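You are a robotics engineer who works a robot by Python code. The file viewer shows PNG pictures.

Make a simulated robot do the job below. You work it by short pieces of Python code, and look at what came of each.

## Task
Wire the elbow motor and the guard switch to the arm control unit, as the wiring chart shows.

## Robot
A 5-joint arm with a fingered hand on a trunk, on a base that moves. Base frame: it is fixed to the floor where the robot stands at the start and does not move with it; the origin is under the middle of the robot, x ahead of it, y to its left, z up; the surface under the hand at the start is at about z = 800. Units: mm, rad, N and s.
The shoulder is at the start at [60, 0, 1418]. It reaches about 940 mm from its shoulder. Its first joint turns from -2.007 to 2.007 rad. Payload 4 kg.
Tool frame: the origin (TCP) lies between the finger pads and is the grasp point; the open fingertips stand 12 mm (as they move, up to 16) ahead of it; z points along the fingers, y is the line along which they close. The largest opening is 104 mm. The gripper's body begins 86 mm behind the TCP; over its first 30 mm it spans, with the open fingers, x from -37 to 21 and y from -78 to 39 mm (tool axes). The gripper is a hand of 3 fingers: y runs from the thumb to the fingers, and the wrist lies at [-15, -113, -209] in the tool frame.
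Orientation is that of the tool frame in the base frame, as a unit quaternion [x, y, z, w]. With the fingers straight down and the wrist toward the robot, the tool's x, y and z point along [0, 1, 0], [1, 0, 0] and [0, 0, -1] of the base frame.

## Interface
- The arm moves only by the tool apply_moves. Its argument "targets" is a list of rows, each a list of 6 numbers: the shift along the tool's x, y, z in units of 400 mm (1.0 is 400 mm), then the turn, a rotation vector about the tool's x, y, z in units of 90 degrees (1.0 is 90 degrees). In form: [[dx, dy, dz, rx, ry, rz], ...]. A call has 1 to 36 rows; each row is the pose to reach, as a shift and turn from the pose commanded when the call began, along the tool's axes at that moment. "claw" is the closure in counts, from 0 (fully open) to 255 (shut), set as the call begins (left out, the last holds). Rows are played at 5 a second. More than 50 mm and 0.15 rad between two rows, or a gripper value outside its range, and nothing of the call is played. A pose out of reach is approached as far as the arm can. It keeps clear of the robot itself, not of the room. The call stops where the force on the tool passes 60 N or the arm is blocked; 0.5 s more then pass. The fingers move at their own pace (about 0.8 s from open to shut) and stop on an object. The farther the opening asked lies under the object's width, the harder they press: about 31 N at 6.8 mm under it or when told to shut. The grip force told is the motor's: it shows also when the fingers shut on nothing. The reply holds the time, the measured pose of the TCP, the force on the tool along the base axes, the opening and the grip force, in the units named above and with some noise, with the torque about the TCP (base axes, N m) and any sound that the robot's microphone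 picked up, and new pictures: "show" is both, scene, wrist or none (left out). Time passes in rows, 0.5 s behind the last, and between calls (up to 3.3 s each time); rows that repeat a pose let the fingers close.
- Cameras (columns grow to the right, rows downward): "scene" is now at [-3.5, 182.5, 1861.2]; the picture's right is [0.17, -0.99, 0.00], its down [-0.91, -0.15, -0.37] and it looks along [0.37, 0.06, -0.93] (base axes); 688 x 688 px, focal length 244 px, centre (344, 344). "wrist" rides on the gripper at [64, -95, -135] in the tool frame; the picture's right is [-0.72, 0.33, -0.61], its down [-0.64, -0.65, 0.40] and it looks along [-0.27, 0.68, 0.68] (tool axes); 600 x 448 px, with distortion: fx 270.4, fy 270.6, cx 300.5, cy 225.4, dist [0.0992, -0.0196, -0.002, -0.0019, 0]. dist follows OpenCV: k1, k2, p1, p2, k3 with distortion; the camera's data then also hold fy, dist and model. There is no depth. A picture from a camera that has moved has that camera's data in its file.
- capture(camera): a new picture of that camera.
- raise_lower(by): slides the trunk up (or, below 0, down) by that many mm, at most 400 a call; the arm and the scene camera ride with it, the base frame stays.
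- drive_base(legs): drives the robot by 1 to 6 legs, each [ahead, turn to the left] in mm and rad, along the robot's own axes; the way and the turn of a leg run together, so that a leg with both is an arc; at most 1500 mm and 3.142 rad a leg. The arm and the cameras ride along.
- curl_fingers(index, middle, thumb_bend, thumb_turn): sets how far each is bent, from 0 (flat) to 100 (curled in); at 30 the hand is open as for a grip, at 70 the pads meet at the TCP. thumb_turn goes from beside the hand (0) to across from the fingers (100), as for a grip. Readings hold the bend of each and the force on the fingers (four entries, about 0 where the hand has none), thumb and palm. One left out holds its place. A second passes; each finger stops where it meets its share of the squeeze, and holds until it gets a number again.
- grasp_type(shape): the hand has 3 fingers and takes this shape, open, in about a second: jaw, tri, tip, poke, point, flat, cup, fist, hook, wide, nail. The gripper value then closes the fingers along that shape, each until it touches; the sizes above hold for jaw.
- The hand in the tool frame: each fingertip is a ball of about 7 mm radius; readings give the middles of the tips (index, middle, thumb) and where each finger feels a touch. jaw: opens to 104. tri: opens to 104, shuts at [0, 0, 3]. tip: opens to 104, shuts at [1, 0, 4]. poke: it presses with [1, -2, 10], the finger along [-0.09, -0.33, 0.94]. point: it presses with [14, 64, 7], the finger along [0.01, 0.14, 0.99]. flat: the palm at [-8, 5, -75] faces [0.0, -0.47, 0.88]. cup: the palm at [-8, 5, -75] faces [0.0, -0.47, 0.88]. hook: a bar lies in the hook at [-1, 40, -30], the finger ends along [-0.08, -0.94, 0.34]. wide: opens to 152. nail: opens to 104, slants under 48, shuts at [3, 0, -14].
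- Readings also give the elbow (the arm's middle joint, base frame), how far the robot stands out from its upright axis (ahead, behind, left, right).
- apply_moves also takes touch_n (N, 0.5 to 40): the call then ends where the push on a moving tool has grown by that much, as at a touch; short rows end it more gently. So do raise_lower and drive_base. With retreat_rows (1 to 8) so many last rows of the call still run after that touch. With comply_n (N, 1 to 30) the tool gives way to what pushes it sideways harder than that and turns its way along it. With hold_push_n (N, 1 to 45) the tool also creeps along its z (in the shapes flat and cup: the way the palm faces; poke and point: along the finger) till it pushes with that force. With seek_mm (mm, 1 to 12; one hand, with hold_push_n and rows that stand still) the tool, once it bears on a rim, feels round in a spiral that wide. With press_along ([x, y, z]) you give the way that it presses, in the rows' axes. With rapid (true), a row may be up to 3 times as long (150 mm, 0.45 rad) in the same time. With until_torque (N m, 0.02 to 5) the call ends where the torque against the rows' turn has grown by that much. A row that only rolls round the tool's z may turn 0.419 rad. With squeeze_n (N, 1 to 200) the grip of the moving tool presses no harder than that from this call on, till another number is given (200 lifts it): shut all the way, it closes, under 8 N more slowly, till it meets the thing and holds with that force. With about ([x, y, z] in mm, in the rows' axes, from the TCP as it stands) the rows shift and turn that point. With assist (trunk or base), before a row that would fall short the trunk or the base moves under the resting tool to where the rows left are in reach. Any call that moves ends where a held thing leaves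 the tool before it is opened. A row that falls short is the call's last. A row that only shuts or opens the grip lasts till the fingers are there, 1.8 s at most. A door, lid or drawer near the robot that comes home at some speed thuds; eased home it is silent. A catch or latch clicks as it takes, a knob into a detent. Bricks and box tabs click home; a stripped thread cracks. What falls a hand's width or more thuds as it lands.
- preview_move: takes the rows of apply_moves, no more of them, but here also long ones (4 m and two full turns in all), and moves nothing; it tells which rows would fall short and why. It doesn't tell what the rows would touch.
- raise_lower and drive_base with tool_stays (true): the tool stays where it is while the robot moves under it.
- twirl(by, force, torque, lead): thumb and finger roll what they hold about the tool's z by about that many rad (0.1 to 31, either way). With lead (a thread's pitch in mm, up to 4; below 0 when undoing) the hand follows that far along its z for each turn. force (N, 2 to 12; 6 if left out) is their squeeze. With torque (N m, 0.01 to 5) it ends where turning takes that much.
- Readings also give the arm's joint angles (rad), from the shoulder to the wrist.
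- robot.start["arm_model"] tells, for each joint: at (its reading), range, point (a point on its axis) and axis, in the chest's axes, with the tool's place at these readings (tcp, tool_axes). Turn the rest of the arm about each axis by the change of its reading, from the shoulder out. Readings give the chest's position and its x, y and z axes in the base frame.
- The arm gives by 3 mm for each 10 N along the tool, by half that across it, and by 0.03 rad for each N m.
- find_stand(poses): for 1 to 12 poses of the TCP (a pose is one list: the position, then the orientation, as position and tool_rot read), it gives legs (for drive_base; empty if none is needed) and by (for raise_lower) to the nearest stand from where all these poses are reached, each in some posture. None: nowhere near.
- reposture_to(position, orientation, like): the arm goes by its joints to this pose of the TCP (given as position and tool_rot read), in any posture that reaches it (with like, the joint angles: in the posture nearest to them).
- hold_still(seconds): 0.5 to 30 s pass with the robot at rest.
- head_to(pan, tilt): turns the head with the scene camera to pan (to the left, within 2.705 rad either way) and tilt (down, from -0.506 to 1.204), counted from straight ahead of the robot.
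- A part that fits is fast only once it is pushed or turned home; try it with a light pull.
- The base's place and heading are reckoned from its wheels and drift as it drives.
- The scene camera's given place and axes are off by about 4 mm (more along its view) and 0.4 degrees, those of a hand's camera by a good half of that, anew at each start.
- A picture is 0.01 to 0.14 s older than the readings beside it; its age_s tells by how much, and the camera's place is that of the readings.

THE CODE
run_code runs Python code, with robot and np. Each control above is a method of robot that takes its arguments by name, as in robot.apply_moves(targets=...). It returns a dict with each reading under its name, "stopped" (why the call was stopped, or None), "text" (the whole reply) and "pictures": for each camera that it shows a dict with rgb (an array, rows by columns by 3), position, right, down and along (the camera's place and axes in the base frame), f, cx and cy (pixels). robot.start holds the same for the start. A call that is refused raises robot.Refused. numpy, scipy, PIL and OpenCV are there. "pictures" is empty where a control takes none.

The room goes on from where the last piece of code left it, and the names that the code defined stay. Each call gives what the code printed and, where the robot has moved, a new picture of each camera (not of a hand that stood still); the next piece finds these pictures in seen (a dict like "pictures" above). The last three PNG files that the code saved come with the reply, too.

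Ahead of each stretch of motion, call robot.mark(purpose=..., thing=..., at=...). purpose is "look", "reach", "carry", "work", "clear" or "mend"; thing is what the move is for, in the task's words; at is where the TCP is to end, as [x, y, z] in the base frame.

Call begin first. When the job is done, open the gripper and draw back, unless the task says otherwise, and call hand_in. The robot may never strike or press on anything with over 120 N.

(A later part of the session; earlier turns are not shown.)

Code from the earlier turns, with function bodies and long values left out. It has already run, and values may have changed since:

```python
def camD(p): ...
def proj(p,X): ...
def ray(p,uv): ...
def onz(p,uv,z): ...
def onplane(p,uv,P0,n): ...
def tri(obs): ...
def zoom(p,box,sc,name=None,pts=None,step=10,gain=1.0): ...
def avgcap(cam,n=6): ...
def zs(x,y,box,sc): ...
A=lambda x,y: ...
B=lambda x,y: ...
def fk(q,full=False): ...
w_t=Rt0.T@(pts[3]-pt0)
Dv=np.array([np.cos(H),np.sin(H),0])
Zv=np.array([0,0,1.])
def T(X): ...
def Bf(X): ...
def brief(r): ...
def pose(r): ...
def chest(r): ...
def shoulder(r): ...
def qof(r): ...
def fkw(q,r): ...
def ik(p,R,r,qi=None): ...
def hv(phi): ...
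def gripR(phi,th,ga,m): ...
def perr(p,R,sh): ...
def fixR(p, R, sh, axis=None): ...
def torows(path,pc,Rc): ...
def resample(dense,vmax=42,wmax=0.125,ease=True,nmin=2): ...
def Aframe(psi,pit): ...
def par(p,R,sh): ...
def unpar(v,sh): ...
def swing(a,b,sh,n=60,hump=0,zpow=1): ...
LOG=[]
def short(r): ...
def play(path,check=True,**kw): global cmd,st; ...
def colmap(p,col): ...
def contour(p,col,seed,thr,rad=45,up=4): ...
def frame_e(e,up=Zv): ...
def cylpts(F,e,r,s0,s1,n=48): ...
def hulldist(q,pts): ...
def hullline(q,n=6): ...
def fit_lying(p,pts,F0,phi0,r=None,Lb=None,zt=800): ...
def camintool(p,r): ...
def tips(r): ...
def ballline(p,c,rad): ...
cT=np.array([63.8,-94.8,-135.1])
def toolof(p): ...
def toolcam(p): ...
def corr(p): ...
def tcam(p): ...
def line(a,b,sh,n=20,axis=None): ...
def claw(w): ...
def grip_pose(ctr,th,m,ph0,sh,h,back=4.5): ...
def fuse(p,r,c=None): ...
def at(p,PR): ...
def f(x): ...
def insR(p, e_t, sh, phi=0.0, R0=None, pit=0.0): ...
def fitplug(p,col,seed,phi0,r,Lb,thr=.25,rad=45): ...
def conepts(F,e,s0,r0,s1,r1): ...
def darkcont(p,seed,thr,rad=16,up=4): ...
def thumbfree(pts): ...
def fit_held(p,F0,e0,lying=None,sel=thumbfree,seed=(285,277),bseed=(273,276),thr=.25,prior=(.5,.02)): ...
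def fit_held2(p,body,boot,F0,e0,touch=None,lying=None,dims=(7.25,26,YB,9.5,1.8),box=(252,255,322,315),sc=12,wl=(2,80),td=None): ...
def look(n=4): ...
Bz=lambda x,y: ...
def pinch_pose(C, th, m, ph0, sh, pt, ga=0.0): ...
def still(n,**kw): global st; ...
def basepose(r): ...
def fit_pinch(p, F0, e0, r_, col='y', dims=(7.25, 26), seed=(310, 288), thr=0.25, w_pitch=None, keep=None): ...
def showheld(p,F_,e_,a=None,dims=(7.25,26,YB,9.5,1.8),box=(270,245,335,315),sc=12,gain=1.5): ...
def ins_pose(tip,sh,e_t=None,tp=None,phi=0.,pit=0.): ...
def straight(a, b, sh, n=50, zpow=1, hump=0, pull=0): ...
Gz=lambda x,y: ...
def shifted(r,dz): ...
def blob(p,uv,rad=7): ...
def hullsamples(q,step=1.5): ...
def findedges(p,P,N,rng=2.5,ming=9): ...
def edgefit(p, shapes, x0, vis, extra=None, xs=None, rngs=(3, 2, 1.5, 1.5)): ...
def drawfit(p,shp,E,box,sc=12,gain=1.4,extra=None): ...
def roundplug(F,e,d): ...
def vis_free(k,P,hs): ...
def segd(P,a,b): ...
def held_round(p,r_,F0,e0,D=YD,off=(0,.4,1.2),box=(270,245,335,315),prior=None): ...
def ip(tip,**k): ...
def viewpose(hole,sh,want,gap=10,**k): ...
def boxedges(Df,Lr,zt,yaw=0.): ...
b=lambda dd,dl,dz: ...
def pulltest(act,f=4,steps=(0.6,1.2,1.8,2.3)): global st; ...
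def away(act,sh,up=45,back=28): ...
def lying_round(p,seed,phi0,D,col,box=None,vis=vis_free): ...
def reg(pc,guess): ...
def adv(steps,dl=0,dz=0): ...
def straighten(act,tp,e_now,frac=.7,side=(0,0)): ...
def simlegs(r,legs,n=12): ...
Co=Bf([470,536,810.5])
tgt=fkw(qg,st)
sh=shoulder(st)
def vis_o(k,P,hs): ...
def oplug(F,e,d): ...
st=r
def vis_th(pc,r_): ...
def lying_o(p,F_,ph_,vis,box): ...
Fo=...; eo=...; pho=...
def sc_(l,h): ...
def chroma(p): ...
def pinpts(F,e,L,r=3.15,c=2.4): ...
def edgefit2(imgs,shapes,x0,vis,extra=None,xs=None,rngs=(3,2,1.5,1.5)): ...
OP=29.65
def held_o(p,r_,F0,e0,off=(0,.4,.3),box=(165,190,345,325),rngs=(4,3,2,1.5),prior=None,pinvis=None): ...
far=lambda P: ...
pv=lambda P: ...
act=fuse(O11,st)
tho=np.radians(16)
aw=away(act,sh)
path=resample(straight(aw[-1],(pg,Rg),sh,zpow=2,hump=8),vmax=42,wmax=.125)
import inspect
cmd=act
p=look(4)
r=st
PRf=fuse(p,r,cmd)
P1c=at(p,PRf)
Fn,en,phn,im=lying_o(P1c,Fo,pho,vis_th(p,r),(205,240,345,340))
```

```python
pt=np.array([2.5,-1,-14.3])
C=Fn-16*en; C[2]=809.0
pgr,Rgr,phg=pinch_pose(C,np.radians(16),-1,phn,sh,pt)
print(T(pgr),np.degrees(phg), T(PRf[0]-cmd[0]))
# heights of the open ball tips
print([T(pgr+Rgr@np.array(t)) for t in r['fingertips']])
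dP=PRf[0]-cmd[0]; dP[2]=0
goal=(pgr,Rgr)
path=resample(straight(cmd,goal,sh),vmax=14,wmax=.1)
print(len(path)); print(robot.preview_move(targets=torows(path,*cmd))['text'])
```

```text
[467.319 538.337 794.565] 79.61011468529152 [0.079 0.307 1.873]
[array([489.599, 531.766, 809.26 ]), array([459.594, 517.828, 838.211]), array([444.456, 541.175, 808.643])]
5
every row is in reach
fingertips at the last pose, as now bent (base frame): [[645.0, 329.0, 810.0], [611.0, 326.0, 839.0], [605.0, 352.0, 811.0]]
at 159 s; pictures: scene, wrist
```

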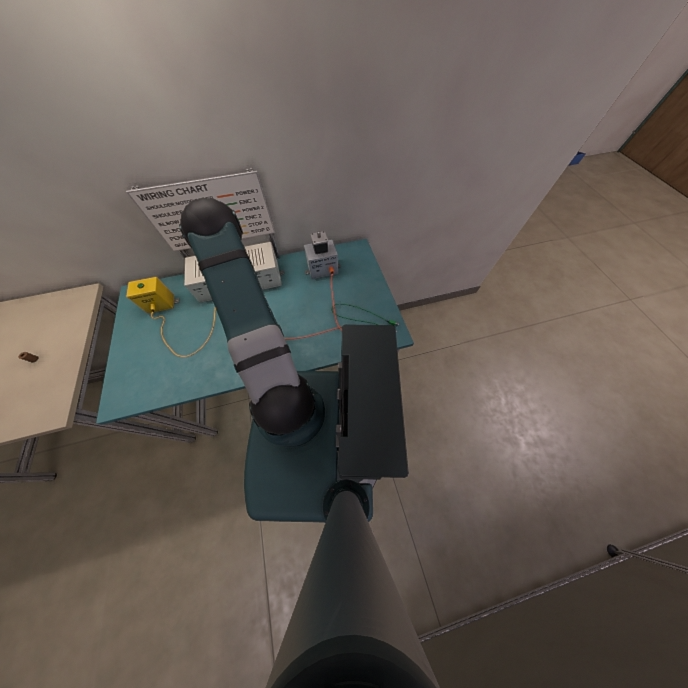

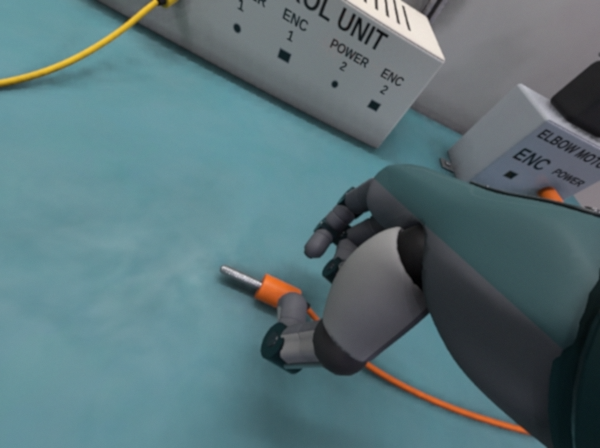

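```python
goal=(pgr+Zv*0.3,Rgr)
path=resample(straight(cmd,goal,sh),vmax=14,wmax=.1)
robot.mark(purpose='reach',thing='second plug of the orange lead',at=list(map(float,goal[0])))
r=play(path,check=False,touch_n=3)
p=look(3); P2=p; stP2=r; PRf=fuse(p,r,cmd); P2c=at(p,PRf)
print([T(PRf[0]+PRf[1]@np.array(t)) for t in r['fingertips']])
```

```text
t 161.1 stop: None | T [466.568 539.04  797.   ] F(T) [ 0.048  0.445 -0.3  ] tq [-0.017  0.047  0.02 ] | w 31.3 gf 0.0 [0.0, 0.3, 0.0, 0.0, 0.0, 0.1] q [ 1.126  1.11   2.234 -0.895  0.447] zc 1232.1
    fingertips: [[1.7, 23.1, -14.8], [-8.7, -3.9, -47.9], [2.6, -23.0, -13.9]] / joints allow a turn about the tool's z of: [0.0, 0.0]
    err to aim (T) [-0.751  0.703  2.135] rot [ 0.     0.    -0.003]
[array([489.28 , 532.676, 811.036]), array([459.299, 518.75 , 840.019]), array([444.141, 542.111, 810.472])]
at 161 s; pictures: scene, wrist
```

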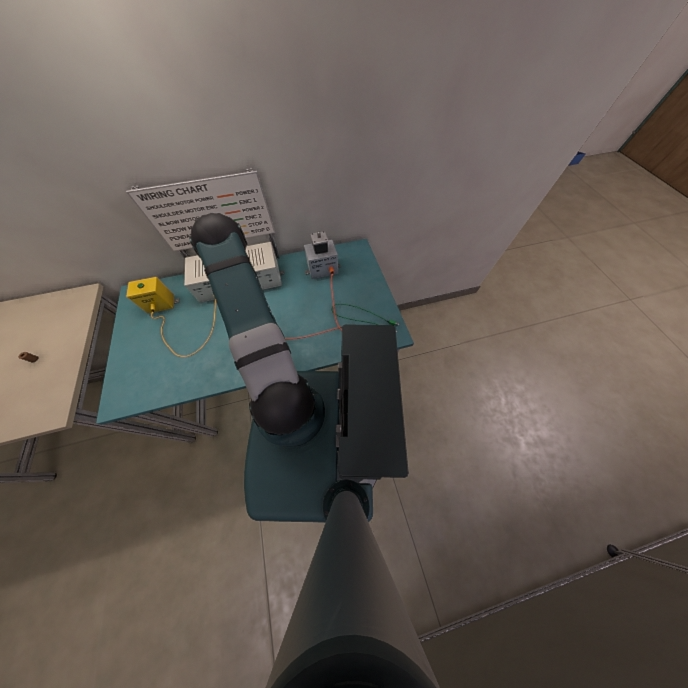

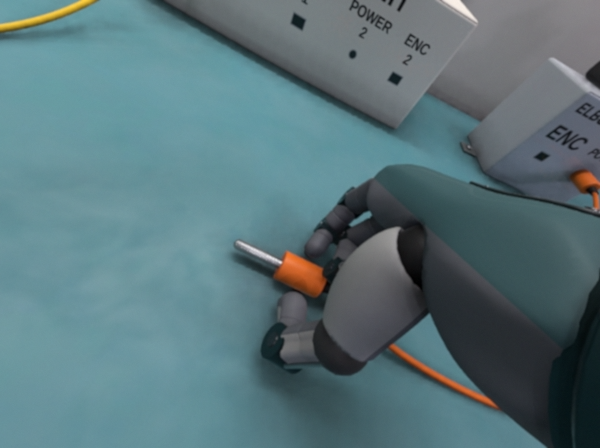

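```python
for i,r_ in enumerate(LOG[-16:]):
    p_,R_=pose(r_); ft=np.array(r_['fingertips'])
    print(i,r_['time_s'],T(p_),'tips z',[round((p_+R_@t)[2],1) for t in ft[[0,2]]],r_['grip_width'],r_['grip_force'],ft[[0,2]].tolist())
v=lambda k,P,hs:vis_th(P2,stP2)(k,P,hs)
Fn2,en2,phn2,im=lying_o(P2c,Fn,phn,v,(205,220,345,320)); im.save('a.png')
print('in tool',PRf[1].T@(Fn2-PRf[0]),PRf[1].T@en2)
```

```text
0 119.1 [713.052 721.714 840.9  ] tips z [np.float64(844.1), np.float64(858.8)] 3.8 24.9 [[4.2, 8.8, -12.5], [4.3, -13.6, -13.8]]
1 120.5 [711.52  722.105 840.   ] tips z [np.float64(844.4), np.float64(858.6)] 3.8 25.2 [[3.9, 7.0, -12.6], [4.1, -14.7, -13.8]]
2 126.2 [515.758 787.467 881.8  ] tips z [np.float64(896.0), np.float64(896.7)] 32.9 0.1 [[1.9, 24.2, -14.1], [1.8, -23.8, -15.0]]
3 133.5 [465.759 538.633 806.5  ] tips z [np.float64(820.6), np.float64(823.9)] 28.8 0.1 [[2.5, 20.3, -14.2], [2.7, -20.6, -17.2]]
4 135.5 [421.376 538.344 818.5  ] tips z [np.float64(832.9), np.float64(833.0)] 28.9 0.0 [[2.5, 20.3, -14.2], [1.8, -22.8, -14.8]]
5 137.5 [410.028 544.473 794.4  ] tips z [np.float64(808.7), np.float64(809.0)] 29.7 0.0 [[2.3, 22.4, -14.2], [1.8, -22.8, -14.8]]
6 139.5 [410.028 544.473 794.1  ] tips z [np.float64(808.3), np.float64(809.3)] 12.8 4.8 [[3.3, 12.4, -13.8], [3.9, -15.6, -14.8]]
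7 143.9 [657.467 222.531 836.4  ] tips z [np.float64(840.6), np.float64(856.9)] 11.5 7.7 [[3.3, 12.4, -13.8], [3.1, -14.0, -14.8]]
8 145.1 [678.399 220.18  839.2  ] tips z [np.float64(843.6), np.float64(859.6)] 11.5 7.6 [[3.3, 12.4, -13.8], [3.1, -14.0, -14.8]]
9 147.0 [693.521 220.256 835.6  ] tips z [np.float64(839.9), np.float64(856.6)] 11.6 7.4 [[3.3, 12.4, -13.8], [2.2, -14.6, -15.2]]
10 149.3 [704.803 219.757 836.8  ] tips z [np.float64(841.1), np.float64(858.3)] 11.2 26.1 [[3.7, 12.3, -13.6], [2.1, -14.8, -15.7]]
11 151.3 [715.103 220.174 836.6  ] tips z [np.float64(840.8), np.float64(857.5)] 11.3 25.3 [[3.7, 12.3, -13.6], [1.1, -13.9, -15.9]]
12 153.2 [712.154 220.358 838.2  ] tips z [np.float64(842.5), np.float64(859.6)] 10.7 25.4 [[3.7, 12.3, -13.6], [3.1, -13.9, -16.1]]
13 155.7 [677.22  208.432 883.7  ] tips z [np.float64(882.4), np.float64(908.5)] 31.3 0.0 [[1.7, 23.1, -14.8], [2.6, -23.0, -13.9]]
14 159.2 [466.646 537.682 832.2  ] tips z [np.float64(846.7), np.float64(846.4)] 31.3 0.0 [[1.7, 23.1, -14.8], [2.6, -23.0, -13.9]]
15 161.1 [466.568 539.04  797.   ] tips z [np.float64(811.7), np.float64(811.1)] 31.3 0.0 [[1.7, 23.1, -14.8], [2.6, -23.0, -13.9]]
F [467.62  552.199 808.9  ] 83.884771676487 res 0.53 75
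in tool [15.794 -1.732 -8.507] [ 0.959 -0.075  0.275]
at 161 s; pictures: a.png
```

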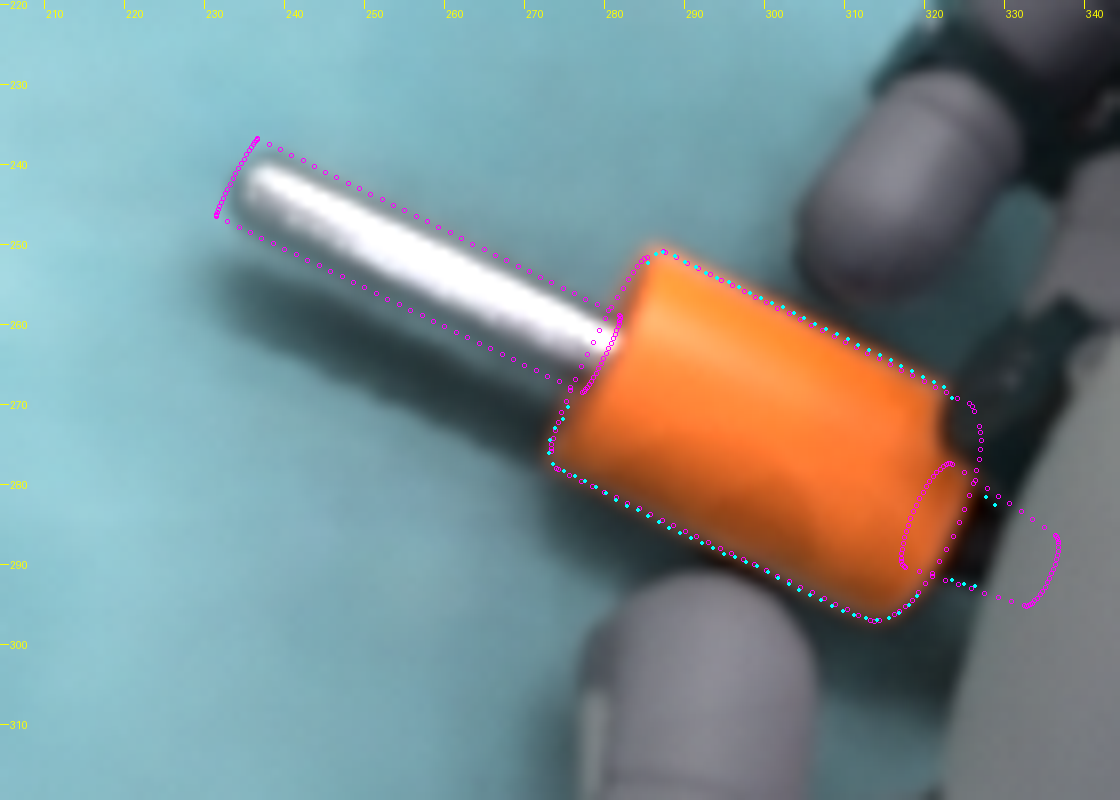

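```python
g2=(cmd[0]-Zv*1.9-en*1.0+Dv*0.3,cmd[1])
r=play([g2],check=False,touch_n=3)
r=still(4,claw=255,squeeze_n=11)
p=look(3); P3=p; stP3=r; PRf=fuse(p,r,cmd)
print([T(PRf[0]+PRf[1]@np.array(t)) for t in r['fingertips']])
Fn3,en3,phn3,im=lying_o(at(p,PRf),Fn,phn,vis_th(p,r),(205,220,345,320)); im.save('a.png')
print('in tool',PRf[1].T@(Fn3-PRf[0]),PRf[1].T@en3)
```

```text
t 161.9 stop: None | T [467.653 537.843 793.6  ] F(T) [ 0.431 -0.586  0.4  ] tq [ 0.    0.   -0.02] | w 31.3 gf 0.0 [0.1, 0.2, 0.0, 0.0, 0.0, 0.0] q [ 1.127  1.115  2.229 -0.897  0.445] zc 1232.0
    fingertips: [[1.7, 23.1, -14.8], [-8.7, -3.9, -47.9], [2.6, -23.0, -13.9]] / joints allow a turn about the tool's z of: [0.0, 0.0]
    err to aim (T) [0.135 0.501 0.635] rot [ 0.     0.    -0.003]
t 164.1 stop: None | T [467.851 537.597 793.7  ] F(T) [0.447 0.806 0.   ] tq [-0.028 -0.01   0.02 ] | w 12.3 gf 11.0 [11.0, 0.0, 0.0, 0.0, 11.1, 0.1] q [ 1.127  1.115  2.229 -0.897  0.445] zc 1232.1
    mean force: [-0.04, -0.24, -0.07] / fingertips: [[3.1, 13.3, -14.2], [-8.9, -4.2, -57.1], [3.2, -14.6, -15.0]] / touch: [[3.6, 7.4, -13.7], -, [2.9, -8.5, -14.9]] / joints allow a turn about the tool's z of: [0.0, 0.0]
[array([480.761, 534.984, 809.119]), array([459.344, 515.181, 847.064]), array([453.298, 539.902, 809.924])]
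F [468.534 553.185 808.9  ] 83.08568611014616 res 0.16 62
in tool [18.125 -2.014 -9.665] [ 0.96  -0.061  0.275]
at 164 s; pictures: scene, wrist, a.png
```

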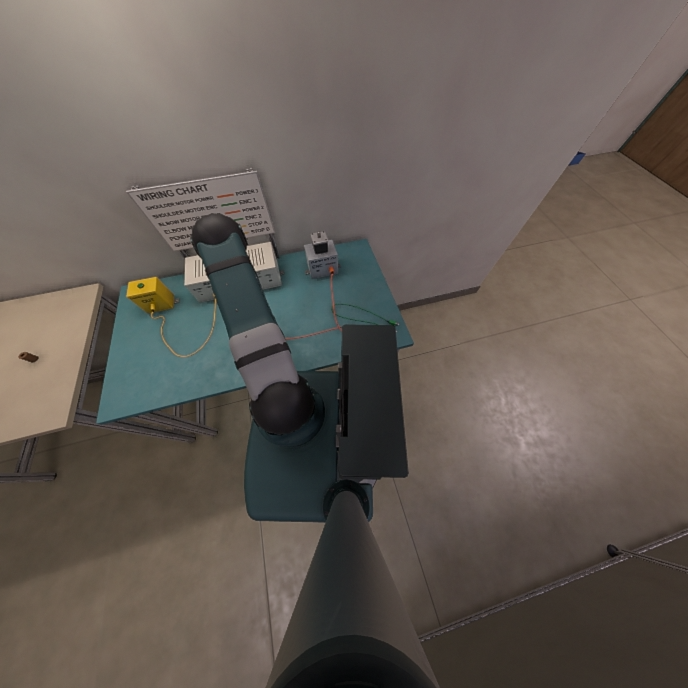

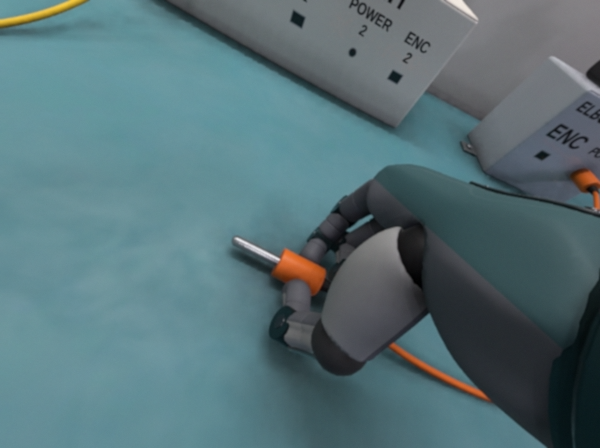

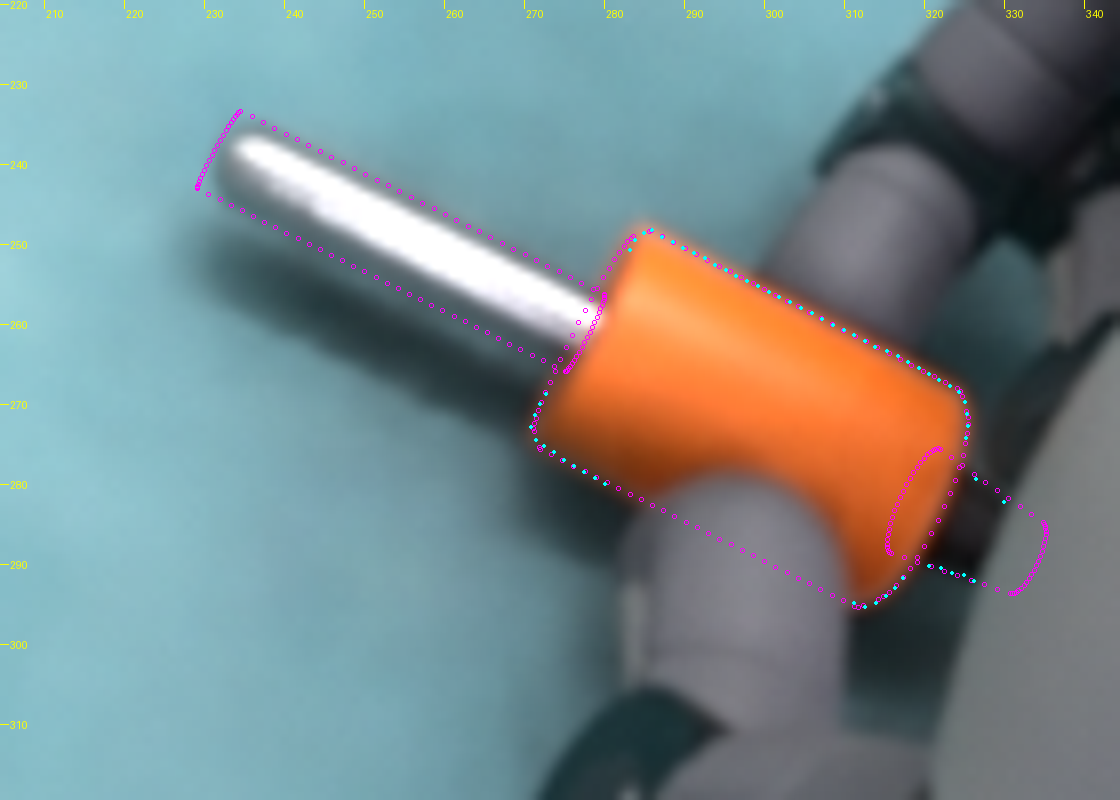

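```python
Ft0=PRf[1].T@(Fn3-PRf[0]); et=PRf[1].T@en3; tipt=Ft0+OP*et
# re-measure POWER 2 from the two wrist pictures
for pc in (P1c,P2c):
    uv=proj(pc,Bf([727.6,542.2,849.8]))[0]; b=blob(pc,uv,6); print(uv,b)
hP=Bf([727.6,542.2,849.8]); dP=np.zeros(3)
for so in (25,0,-30):
    g=ins_pose(hP-Dv*so,sh); print(so,T(g[0]),T(g[1][:,2]),'W',np.linalg.norm(g[0]+g[1]@w_t-sh), ik(g[0],g[1],st,qof(st)) if so==-30 else '')
```

```text
[334.616  83.428] [334.316  83.745]
[351.613  53.025] [352.221  53.939]
25 [658.091 550.556 838.166] [ 0.275  0.607 -0.746] W 561.7481669128305 
0 [683.091 550.544 838.157] [ 0.275  0.606 -0.746] W 585.4707751876587 
-30 [713.091 550.53  838.147] [ 0.275  0.605 -0.747] W 614.0698268661455 (array([1.172, 1.233, 1.199, 0.524, 1.916]), np.float64(0.005172313367677744), np.float64(0.0004454829626673851))
at 164 s; pictures: none, as the robot has not moved
```

```python
cmd=PRf
goal=ins_pose(hP-Dv*25,sh)
lift=[(cmd[0]+Zv*k,fixR(cmd[0]+Zv*k,cmd[1],sh)) for k in (4,12,22)]
dense=straight(lift[-1],goal,sh,zpow=.6,hump=12,pull=0)
path=lift+resample(dense,vmax=36,wmax=.125)
for p_,R_ in path: print(T(p_),'tip',T(p_+R_@tipt))
print(robot.preview_move(targets=torows(path,*cmd))['text'])
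```

```text
[467.843 538.301 798.618] tip [472.098 582.617 812.906]
[467.843 538.301 806.618] tip [472.098 582.617 820.906]
[467.843 538.301 816.618] tip [472.098 582.617 830.906]
[474.562 538.734 820.818] tip [481.045 582.378 836.29 ]
[488.089 539.605 826.169] tip [499.305 581.469 843.715]
[501.736 540.484 830.638] tip [517.636 580.04  849.841]
[515.499 541.371 834.502] tip [535.959 578.12  854.924]
[529.376 542.265 837.762] tip [554.198 575.744 858.956]
[543.367 543.166 840.366] tip [572.278 572.954 861.885]
[557.466 544.074 842.283] tip [590.122 569.794 863.689]
[571.672 544.989 843.472] tip [607.665 566.317 864.35 ]
[585.98  545.911 843.946] tip [624.836 562.576 863.913]
[600.385 546.839 843.744] tip [641.577 558.629 862.463]
[614.88  547.773 842.932] tip [657.835 554.535 860.118]
[629.459 548.712 841.618] tip [673.565 550.357 857.049]
[644.112 549.656 839.945] tip [688.733 546.156 853.467]
[653.671 550.271 838.739] tip [698.279 543.442 850.973]
[658.091 550.556 838.166] tip [702.6   542.201 849.8  ]
every row is in reach
fingertips at the last pose, as now bent (base frame): [[800.0, 269.0, 840.0], [776.0, 267.0, 881.0], [809.0, 288.0, 859.0]]
at 164 s; pictures: scene, wrist
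```

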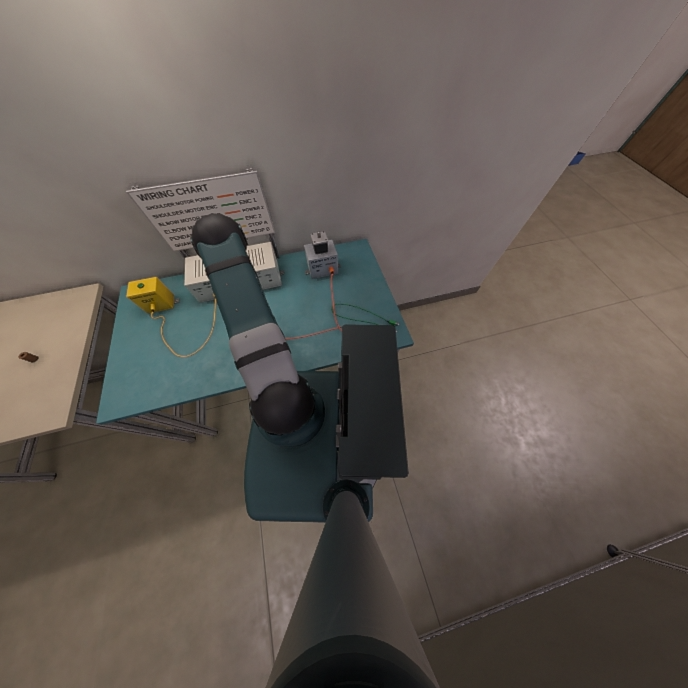

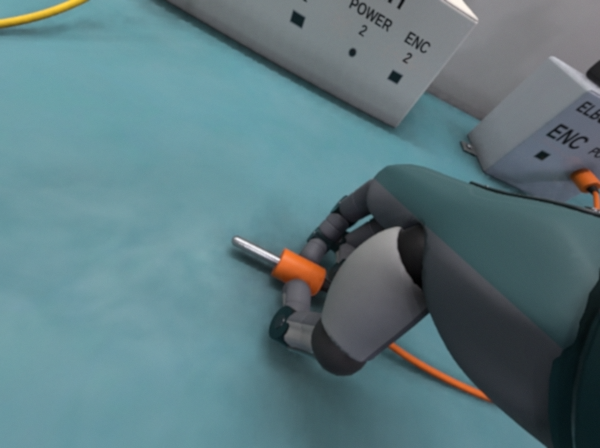

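```python
g30=ins_pose(hP+Dv*30,sh); print('cam at full depth',T(g30[0]+g30[1]@cT))
robot.mark(purpose='carry',thing='second plug of the orange lead',at=list(map(float,goal[0])))
r=play(path,check=False)
p=look(5); P4=p; stP4=r; PRf=fuse(p,r,cmd); P4c=at(p,PRf)
Ft,et_,im=held_o(p,r,Ft0,et,prior=(et[2]/et[0],.02)); im.save('a.png')
uv=proj(P4c,hP)[0]; b=blob(P4c,uv,8); print(uv,b,T(onplane(P4c,b,hP,Dv)))
print('tip',T(PRf[0]+PRf[1]@(Ft+OP*et_)),'axis',T(PRf[1]@et_))
```

```text
cam at full depth [ 742.965  527.105 1010.971]
t 168.1 stop: None | T [658.116 551.276 838.1  ] F(T) [ 0.538 -0.013 -0.3  ] tq [ 0.003 -0.009  0.01 ] | w 12.3 gf 11.3 [11.0, 0.1, 0.1, 0.1, 10.8, 0.0] q [1.161 1.114 1.478 0.368 1.93 ] zc 1232.1
    fingertips: [[2.2, 12.0, -14.6], [-9.9, -2.7, -57.7], [3.2, -14.6, -15.0]] / touch: [[3.4, 8.4, -14.0], -, [2.9, -8.1, -14.8]] / joints allow a turn about the tool's z of: [0.0, 0.0]
    err to aim (T) [ 0.025  0.72  -0.066] rot [-0.     0.005 -0.003]
F [17.841 -1.859 -9.018] e [ 0.96  -0.06   0.273] tip [46.307 -3.65  -0.916] sd [0.099 0.252 0.355 0.011 0.016] res 0.43 171
[190.997 218.336] [nan nan] [nan nan nan]
tip [702.666 542.371 849.107] axis [ 1.    -0.004 -0.003]
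at 168 s; pictures: scene, wrist, a.png
```

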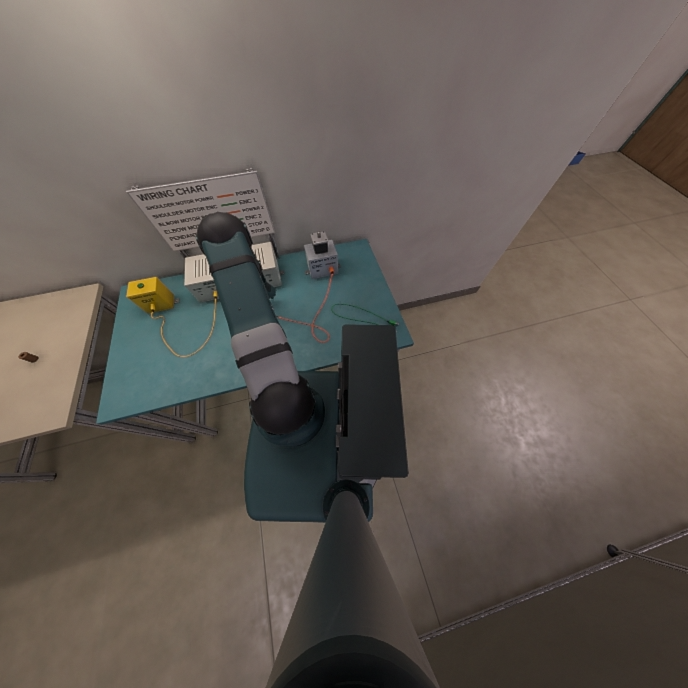

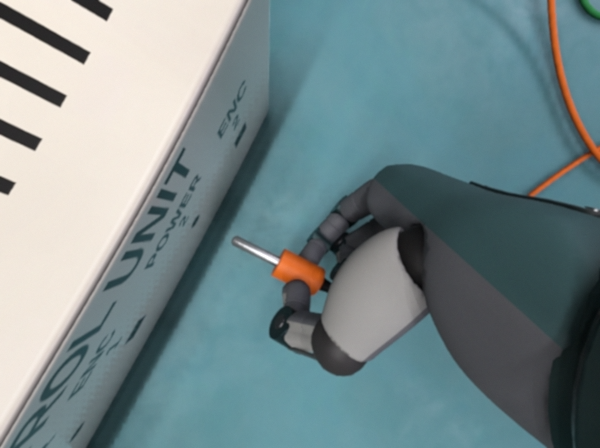

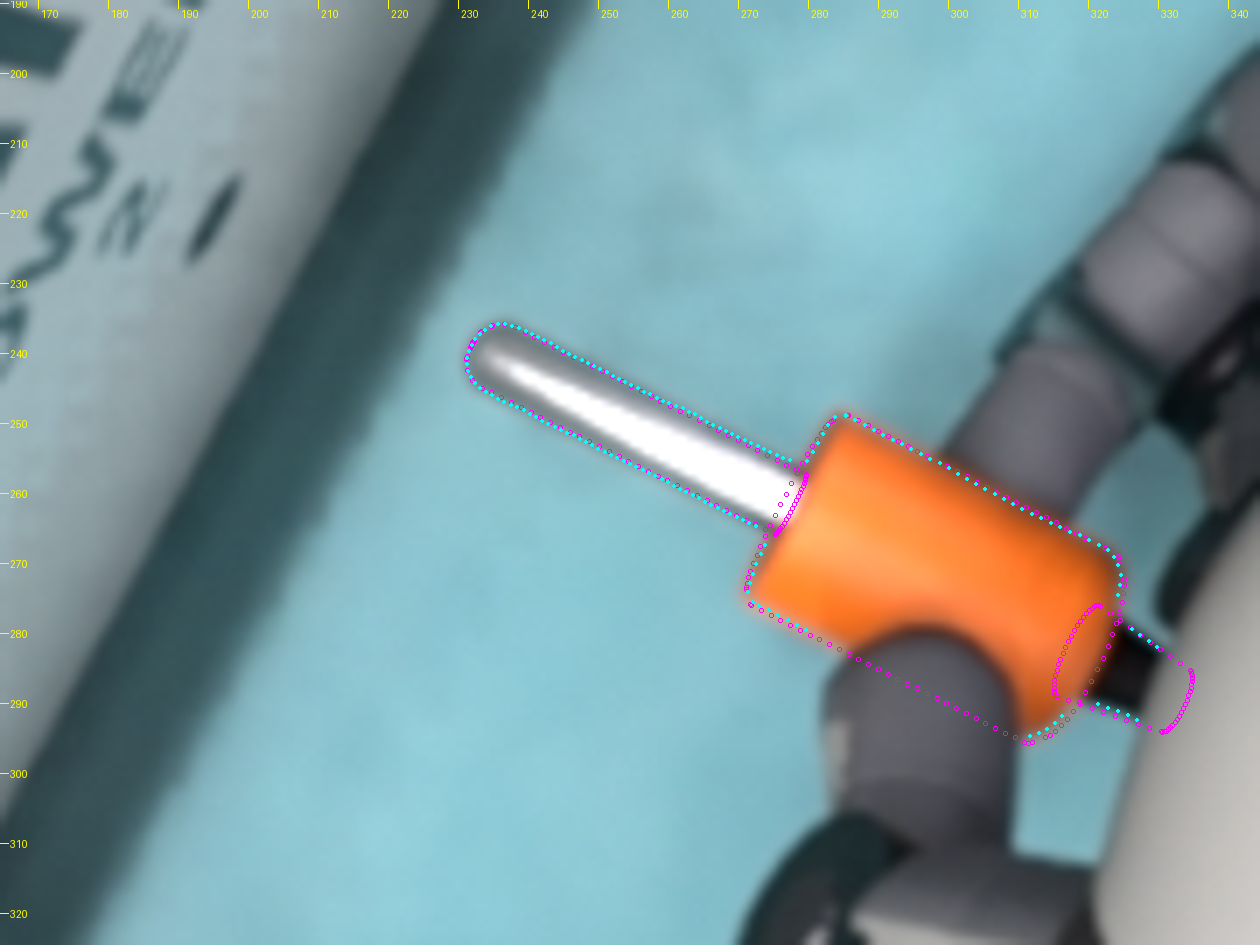

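```python
b4=blob(P4c,np.array([195.2,220.8]),9); print(b4)
b1=blob(P1c,proj(P1c,hP)[0],6); b2=blob(P2c,proj(P2c,hP)[0],6)
print('on z',T(onz(P4c,b4,849.8)))
for pc,b in ((P1c,b1),(P2c,b2)): print(T(onplane(pc,b,hP,Dv)),T(onplane(pc,b,hP-Dv*3,Dv)))
X=tri([(P1c,b1),(P2c,b2),(P4c,b4)]) ; print(X if not isinstance(X,np.ndarray) else T(X))
```

```text
[195.054 220.901]
on z [725.059 542.488 849.8  ]
[727.6  542.35 849.34] [724.6   542.672 850.475]
[727.6   541.166 849.372] [724.6   541.508 850.196]
(array([868.443, 255.492, 850.25 ]), [array([0.3, 0.3]), array([-0.5, -0.5]), array([ 0.3, -0.4])])
at 168 s; pictures: none, as the robot has not moved
```

```python
hP2=X[0]; print(T(hP2))
hP2=Bf([725.2,542.2,850.1])
et=et_; tipt=Ft+OP*et_
dP=PRf[0]-cmd[0]; print('dP',T(dP)); dP=dP*.6
goal=ip(hP2-Dv*4+Zv*.6)
path=resample([cmd,goal],vmax=12,nmin=3)
robot.mark(purpose='carry',thing='second plug of the orange lead',at=list(map(float,goal[0])))
r=play(path,check=False,touch_n=3)
p=look(5); P5=p; stP5=r; PRf=fuse(p,r,cmd); P5c=at(p,PRf)
Ft,et_,im=held_o(p,r,Ft,et,prior=(et[2]/et[0],.02)); im.save('a.png')
uv=proj(P5c,hP2)[0]; print(uv)
print('tip',T(PRf[0]+PRf[1]@(Ft+OP*et_)),'axis',T(PRf[1]@et_))
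```

```text
[724.919 542.183 850.25 ]
dP [ 0.147 -0.031  0.072]
t 169.4 stop: None | T [677.599 549.666 839.5  ] F(T) [ 0.07  -0.187  0.2  ] tq [ 0.006  0.013 -0.01 ] | w 12.3 gf 11.7 [10.9, 0.0, 0.1, 0.0, 10.9, 0.0] q [1.164 1.147 1.395 0.419 1.925] zc 1232.1
    fingertips: [[2.2, 12.0, -14.6], [-9.9, -2.7, -57.7], [3.2, -14.6, -15.0]] / touch: [[3.3, 7.2, -13.9], -, [3.3, -8.4, -15.4]] / joints allow a turn about the tool's z of: [0.0, 0.0]
    err to aim (T) [ 0.915 -0.534 -0.155] rot [-0.001  0.003 -0.003]
F [18.112 -1.954 -9.087] e [ 0.962 -0.065  0.266] tip [46.629 -3.869 -1.2  ] sd [0.099 0.234 0.326 0.011 0.017] res 0.54 171
[225.241 235.164]
tip [721.114 542.195 850.801] axis [ 1.    -0.004  0.005]
at 169 s; pictures: scene, wrist, a.png
```

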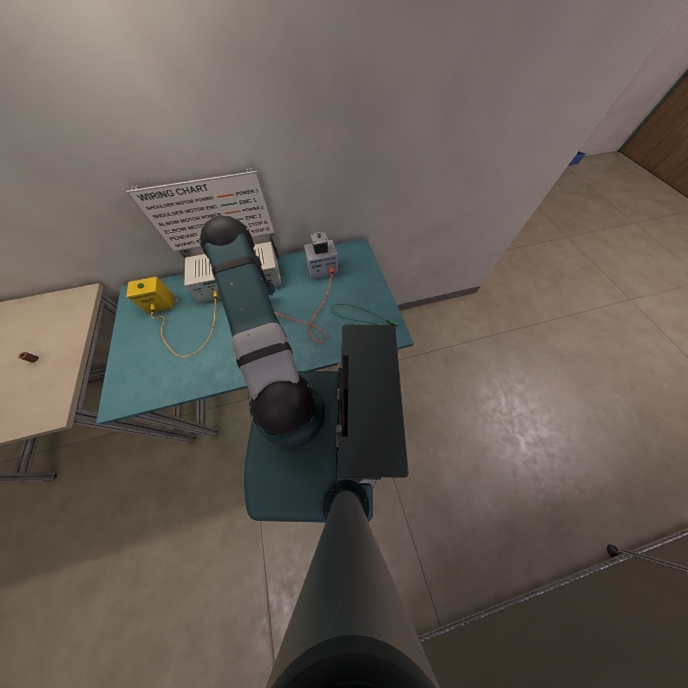

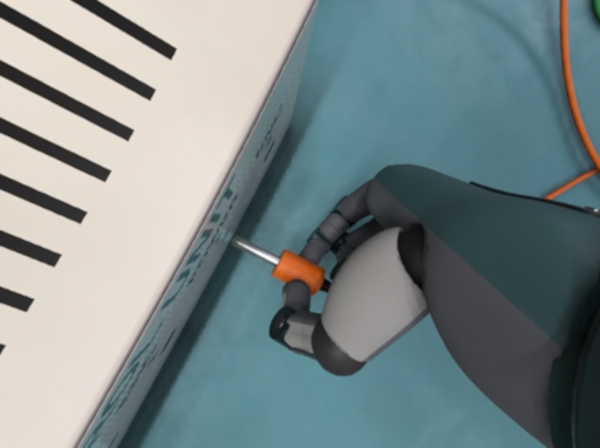

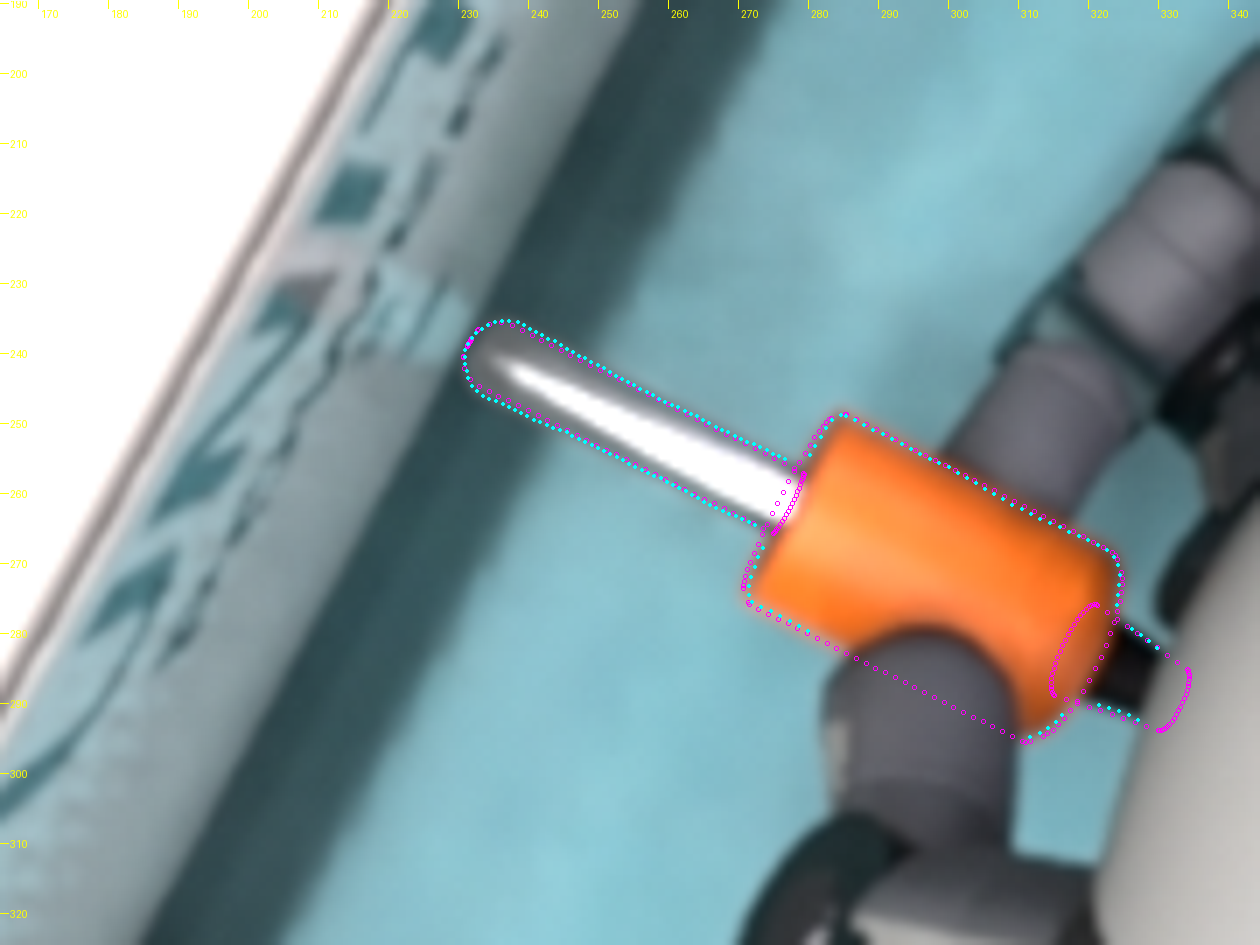

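```python
robot.mark(purpose='work',thing='orange plug into POWER 2',at=list(map(float,cmd[0]+Dv*33)))
r=play(adv((1.5,3,4.5,6,7.5,9.5,12,15,18),0,-0.2),check=False,touch_n=3)
p=look(4); P6=p; PRf=fuse(p,r); 
Ft,et_,im=held_o(p,r,Ft,et,prior=(et[2]/et[0],.03),pinvis=lambda P:P[:,0]>262); im.save('a.png')
print('tip',T(PRf[0]+PRf[1]@(Ft+OP*et_)),'axis',T(PRf[1]@et_))
```

```text
t 172.0 stop: stopped in row 9: the force on the tool changed by as much as was asked; the commanded pose now lies on the row's line, as far along as the tool got | T [693.329 549.541 837.4  ] F(T) [ 0.327 -0.305  0.3  ] tq [ 0.007 -0.019 -0.02 ] | w 12.2 gf 11.1 [11.3, 0.0, 0.0, 0.1, 11.6, 0.0] q [1.169 1.182 1.312 0.464 1.92 ] zc 1232.1
    fingertips: [[2.8, 13.1, -13.5], [-9.9, -2.7, -57.7], [2.0, -15.3, -15.4]] / touch: [[3.2, 8.7, -14.0], -, [2.9, -9.3, -14.3]] / joints allow a turn about the tool's z of: [0.0, 0.0] / stopped in row 9: the force on the tool changed by as much as was asked; the commanded pose now lies on the row's line, as far along as the tool got
    err to aim (T) [-1.355 -0.659 -2.055] rot [-0.001  0.002 -0.001]
F [17.413 -1.45  -8.298] e [ 0.954 -0.053  0.295] tip [45.701 -3.015  0.446] sd [0.137 0.289 0.408 0.014 0.02 ] res 0.50 97
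tip [737.18  542.033 848.014] axis [ 1.     0.006 -0.024]
at 172 s; pictures: scene, wrist, a.png
```

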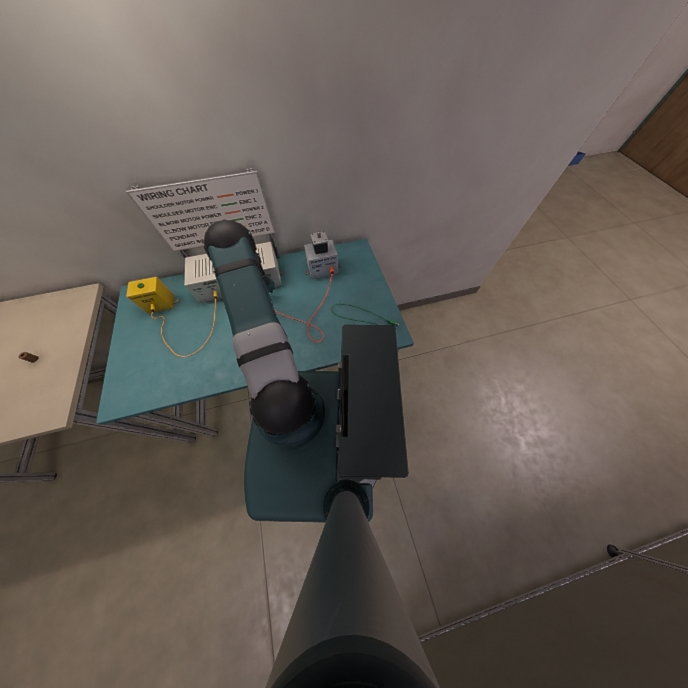

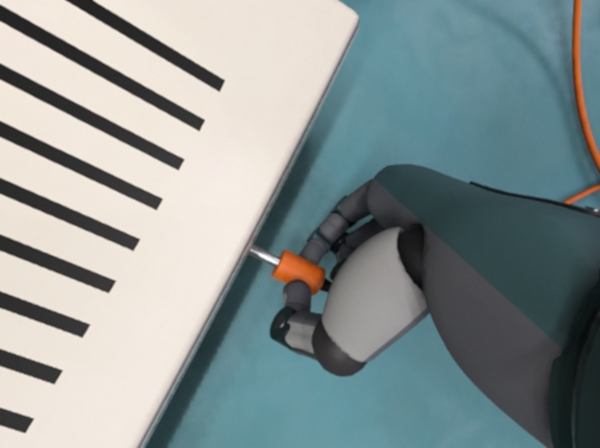

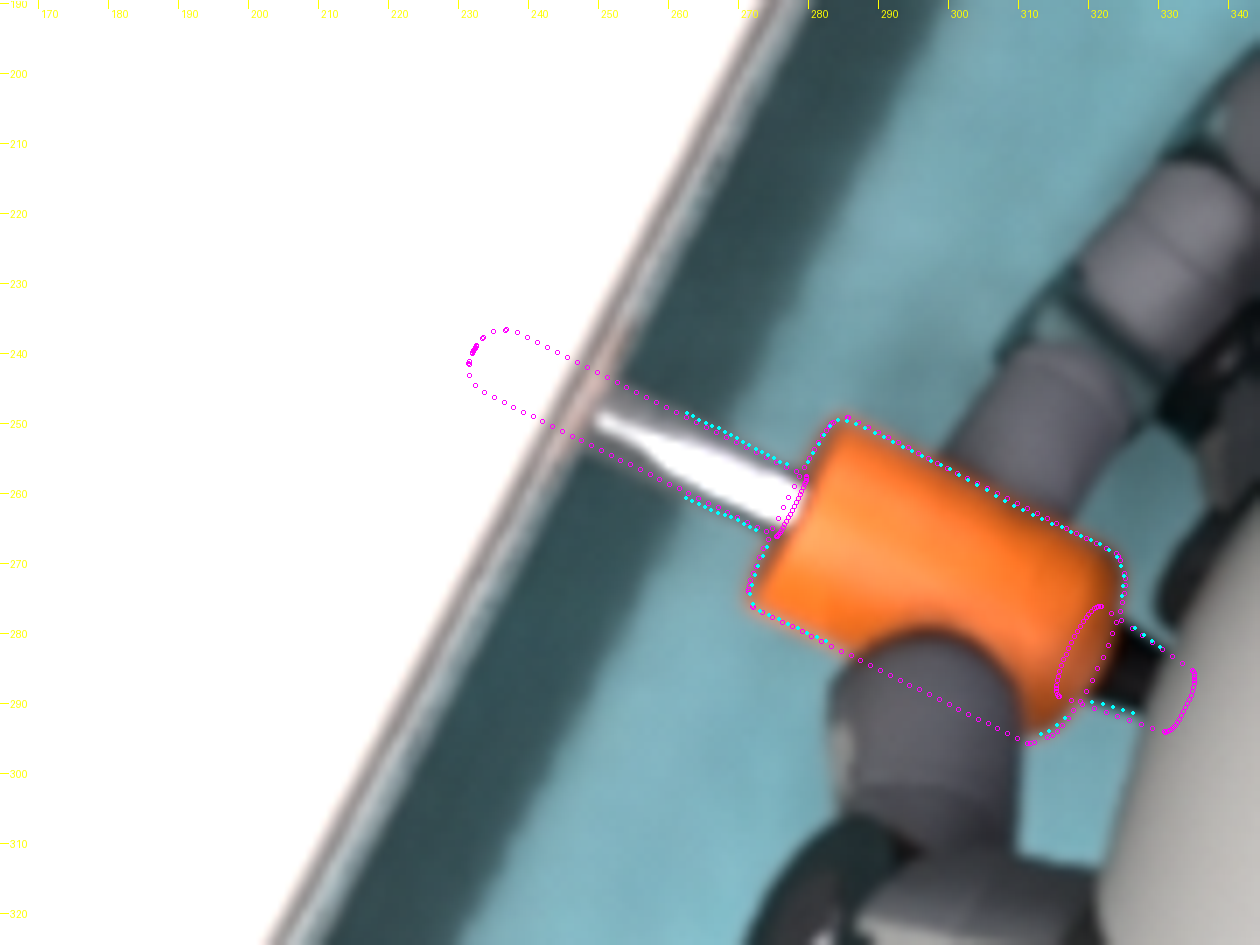

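```python
cmd=PRf
r=play(adv((2,4.5,7,9.5,12,14),0,0.6),check=False,claw=255,squeeze_n=25,touch_n=9)
p=look(3); act=fuse(p,r); print(T(act[0]))
zoom(p,(165,190,345,325),6).save('a.png') if False else None
```

```text
t 173.8 stop: stopped in row 6: the force on the tool changed by as much as was asked; the commanded pose now lies on the row's line, as far along as the tool got | T [700.224 549.651 838.   ] F(T) [-4.187  1.217  1.5  ] tq [-0.036 -0.046 -0.04 ] | w 10.0 gf 25.0 [23.7, 0.0, 0.1, 0.0, 25.2, 0.0] q [1.171 1.201 1.267 0.494 1.922] zc 1232.1
    fingertips: [[2.7, 11.4, -12.8], [-9.9, -2.7, -57.7], [1.4, -14.9, -15.7]] / touch: [[2.9, 8.2, -12.6], -, [2.1, -8.3, -15.0]] / joints allow a turn about the tool's z of: [0.0, 0.0] / stopped in row 6: the force on the tool changed by as much as was asked; the commanded pose now lies on the row's line, as far along as the tool got
    err to aim (T) [-6.776  0.028 -1.215] rot [ 0.002  0.002 -0.002]
[700.659 549.023 838.62 ]
at 174 s; pictures: scene, wrist
```

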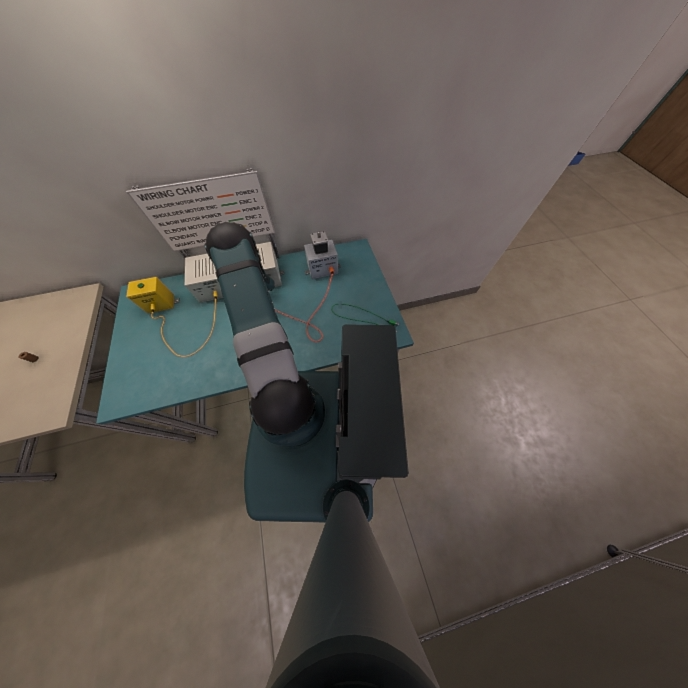

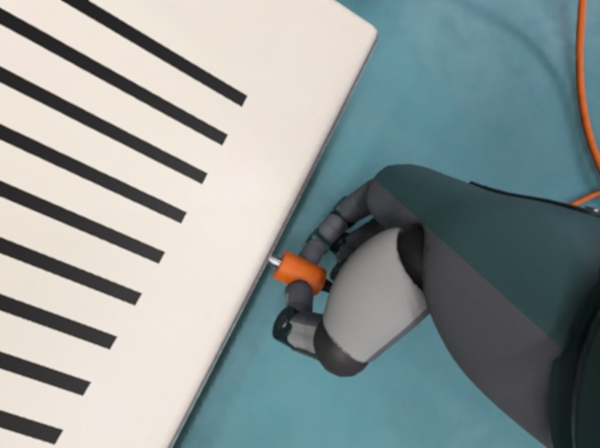

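```python
r=still(9,hold_push_n=19,press_along=list(act[1].T@Dv))
p=look(3); act=fuse(p,r); print(T(act[0])); P7=p
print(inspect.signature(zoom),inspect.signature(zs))
```

```text
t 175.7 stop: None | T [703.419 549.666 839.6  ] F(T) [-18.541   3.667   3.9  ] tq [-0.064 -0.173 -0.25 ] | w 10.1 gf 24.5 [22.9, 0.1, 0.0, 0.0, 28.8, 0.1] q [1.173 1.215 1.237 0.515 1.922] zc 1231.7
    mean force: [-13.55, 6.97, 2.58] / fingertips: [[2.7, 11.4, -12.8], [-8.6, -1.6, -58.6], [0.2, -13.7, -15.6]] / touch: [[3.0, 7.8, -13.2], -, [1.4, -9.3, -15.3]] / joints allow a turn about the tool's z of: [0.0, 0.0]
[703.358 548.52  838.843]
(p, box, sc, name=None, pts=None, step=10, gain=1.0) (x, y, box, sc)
at 176 s; pictures: scene, wrist
```

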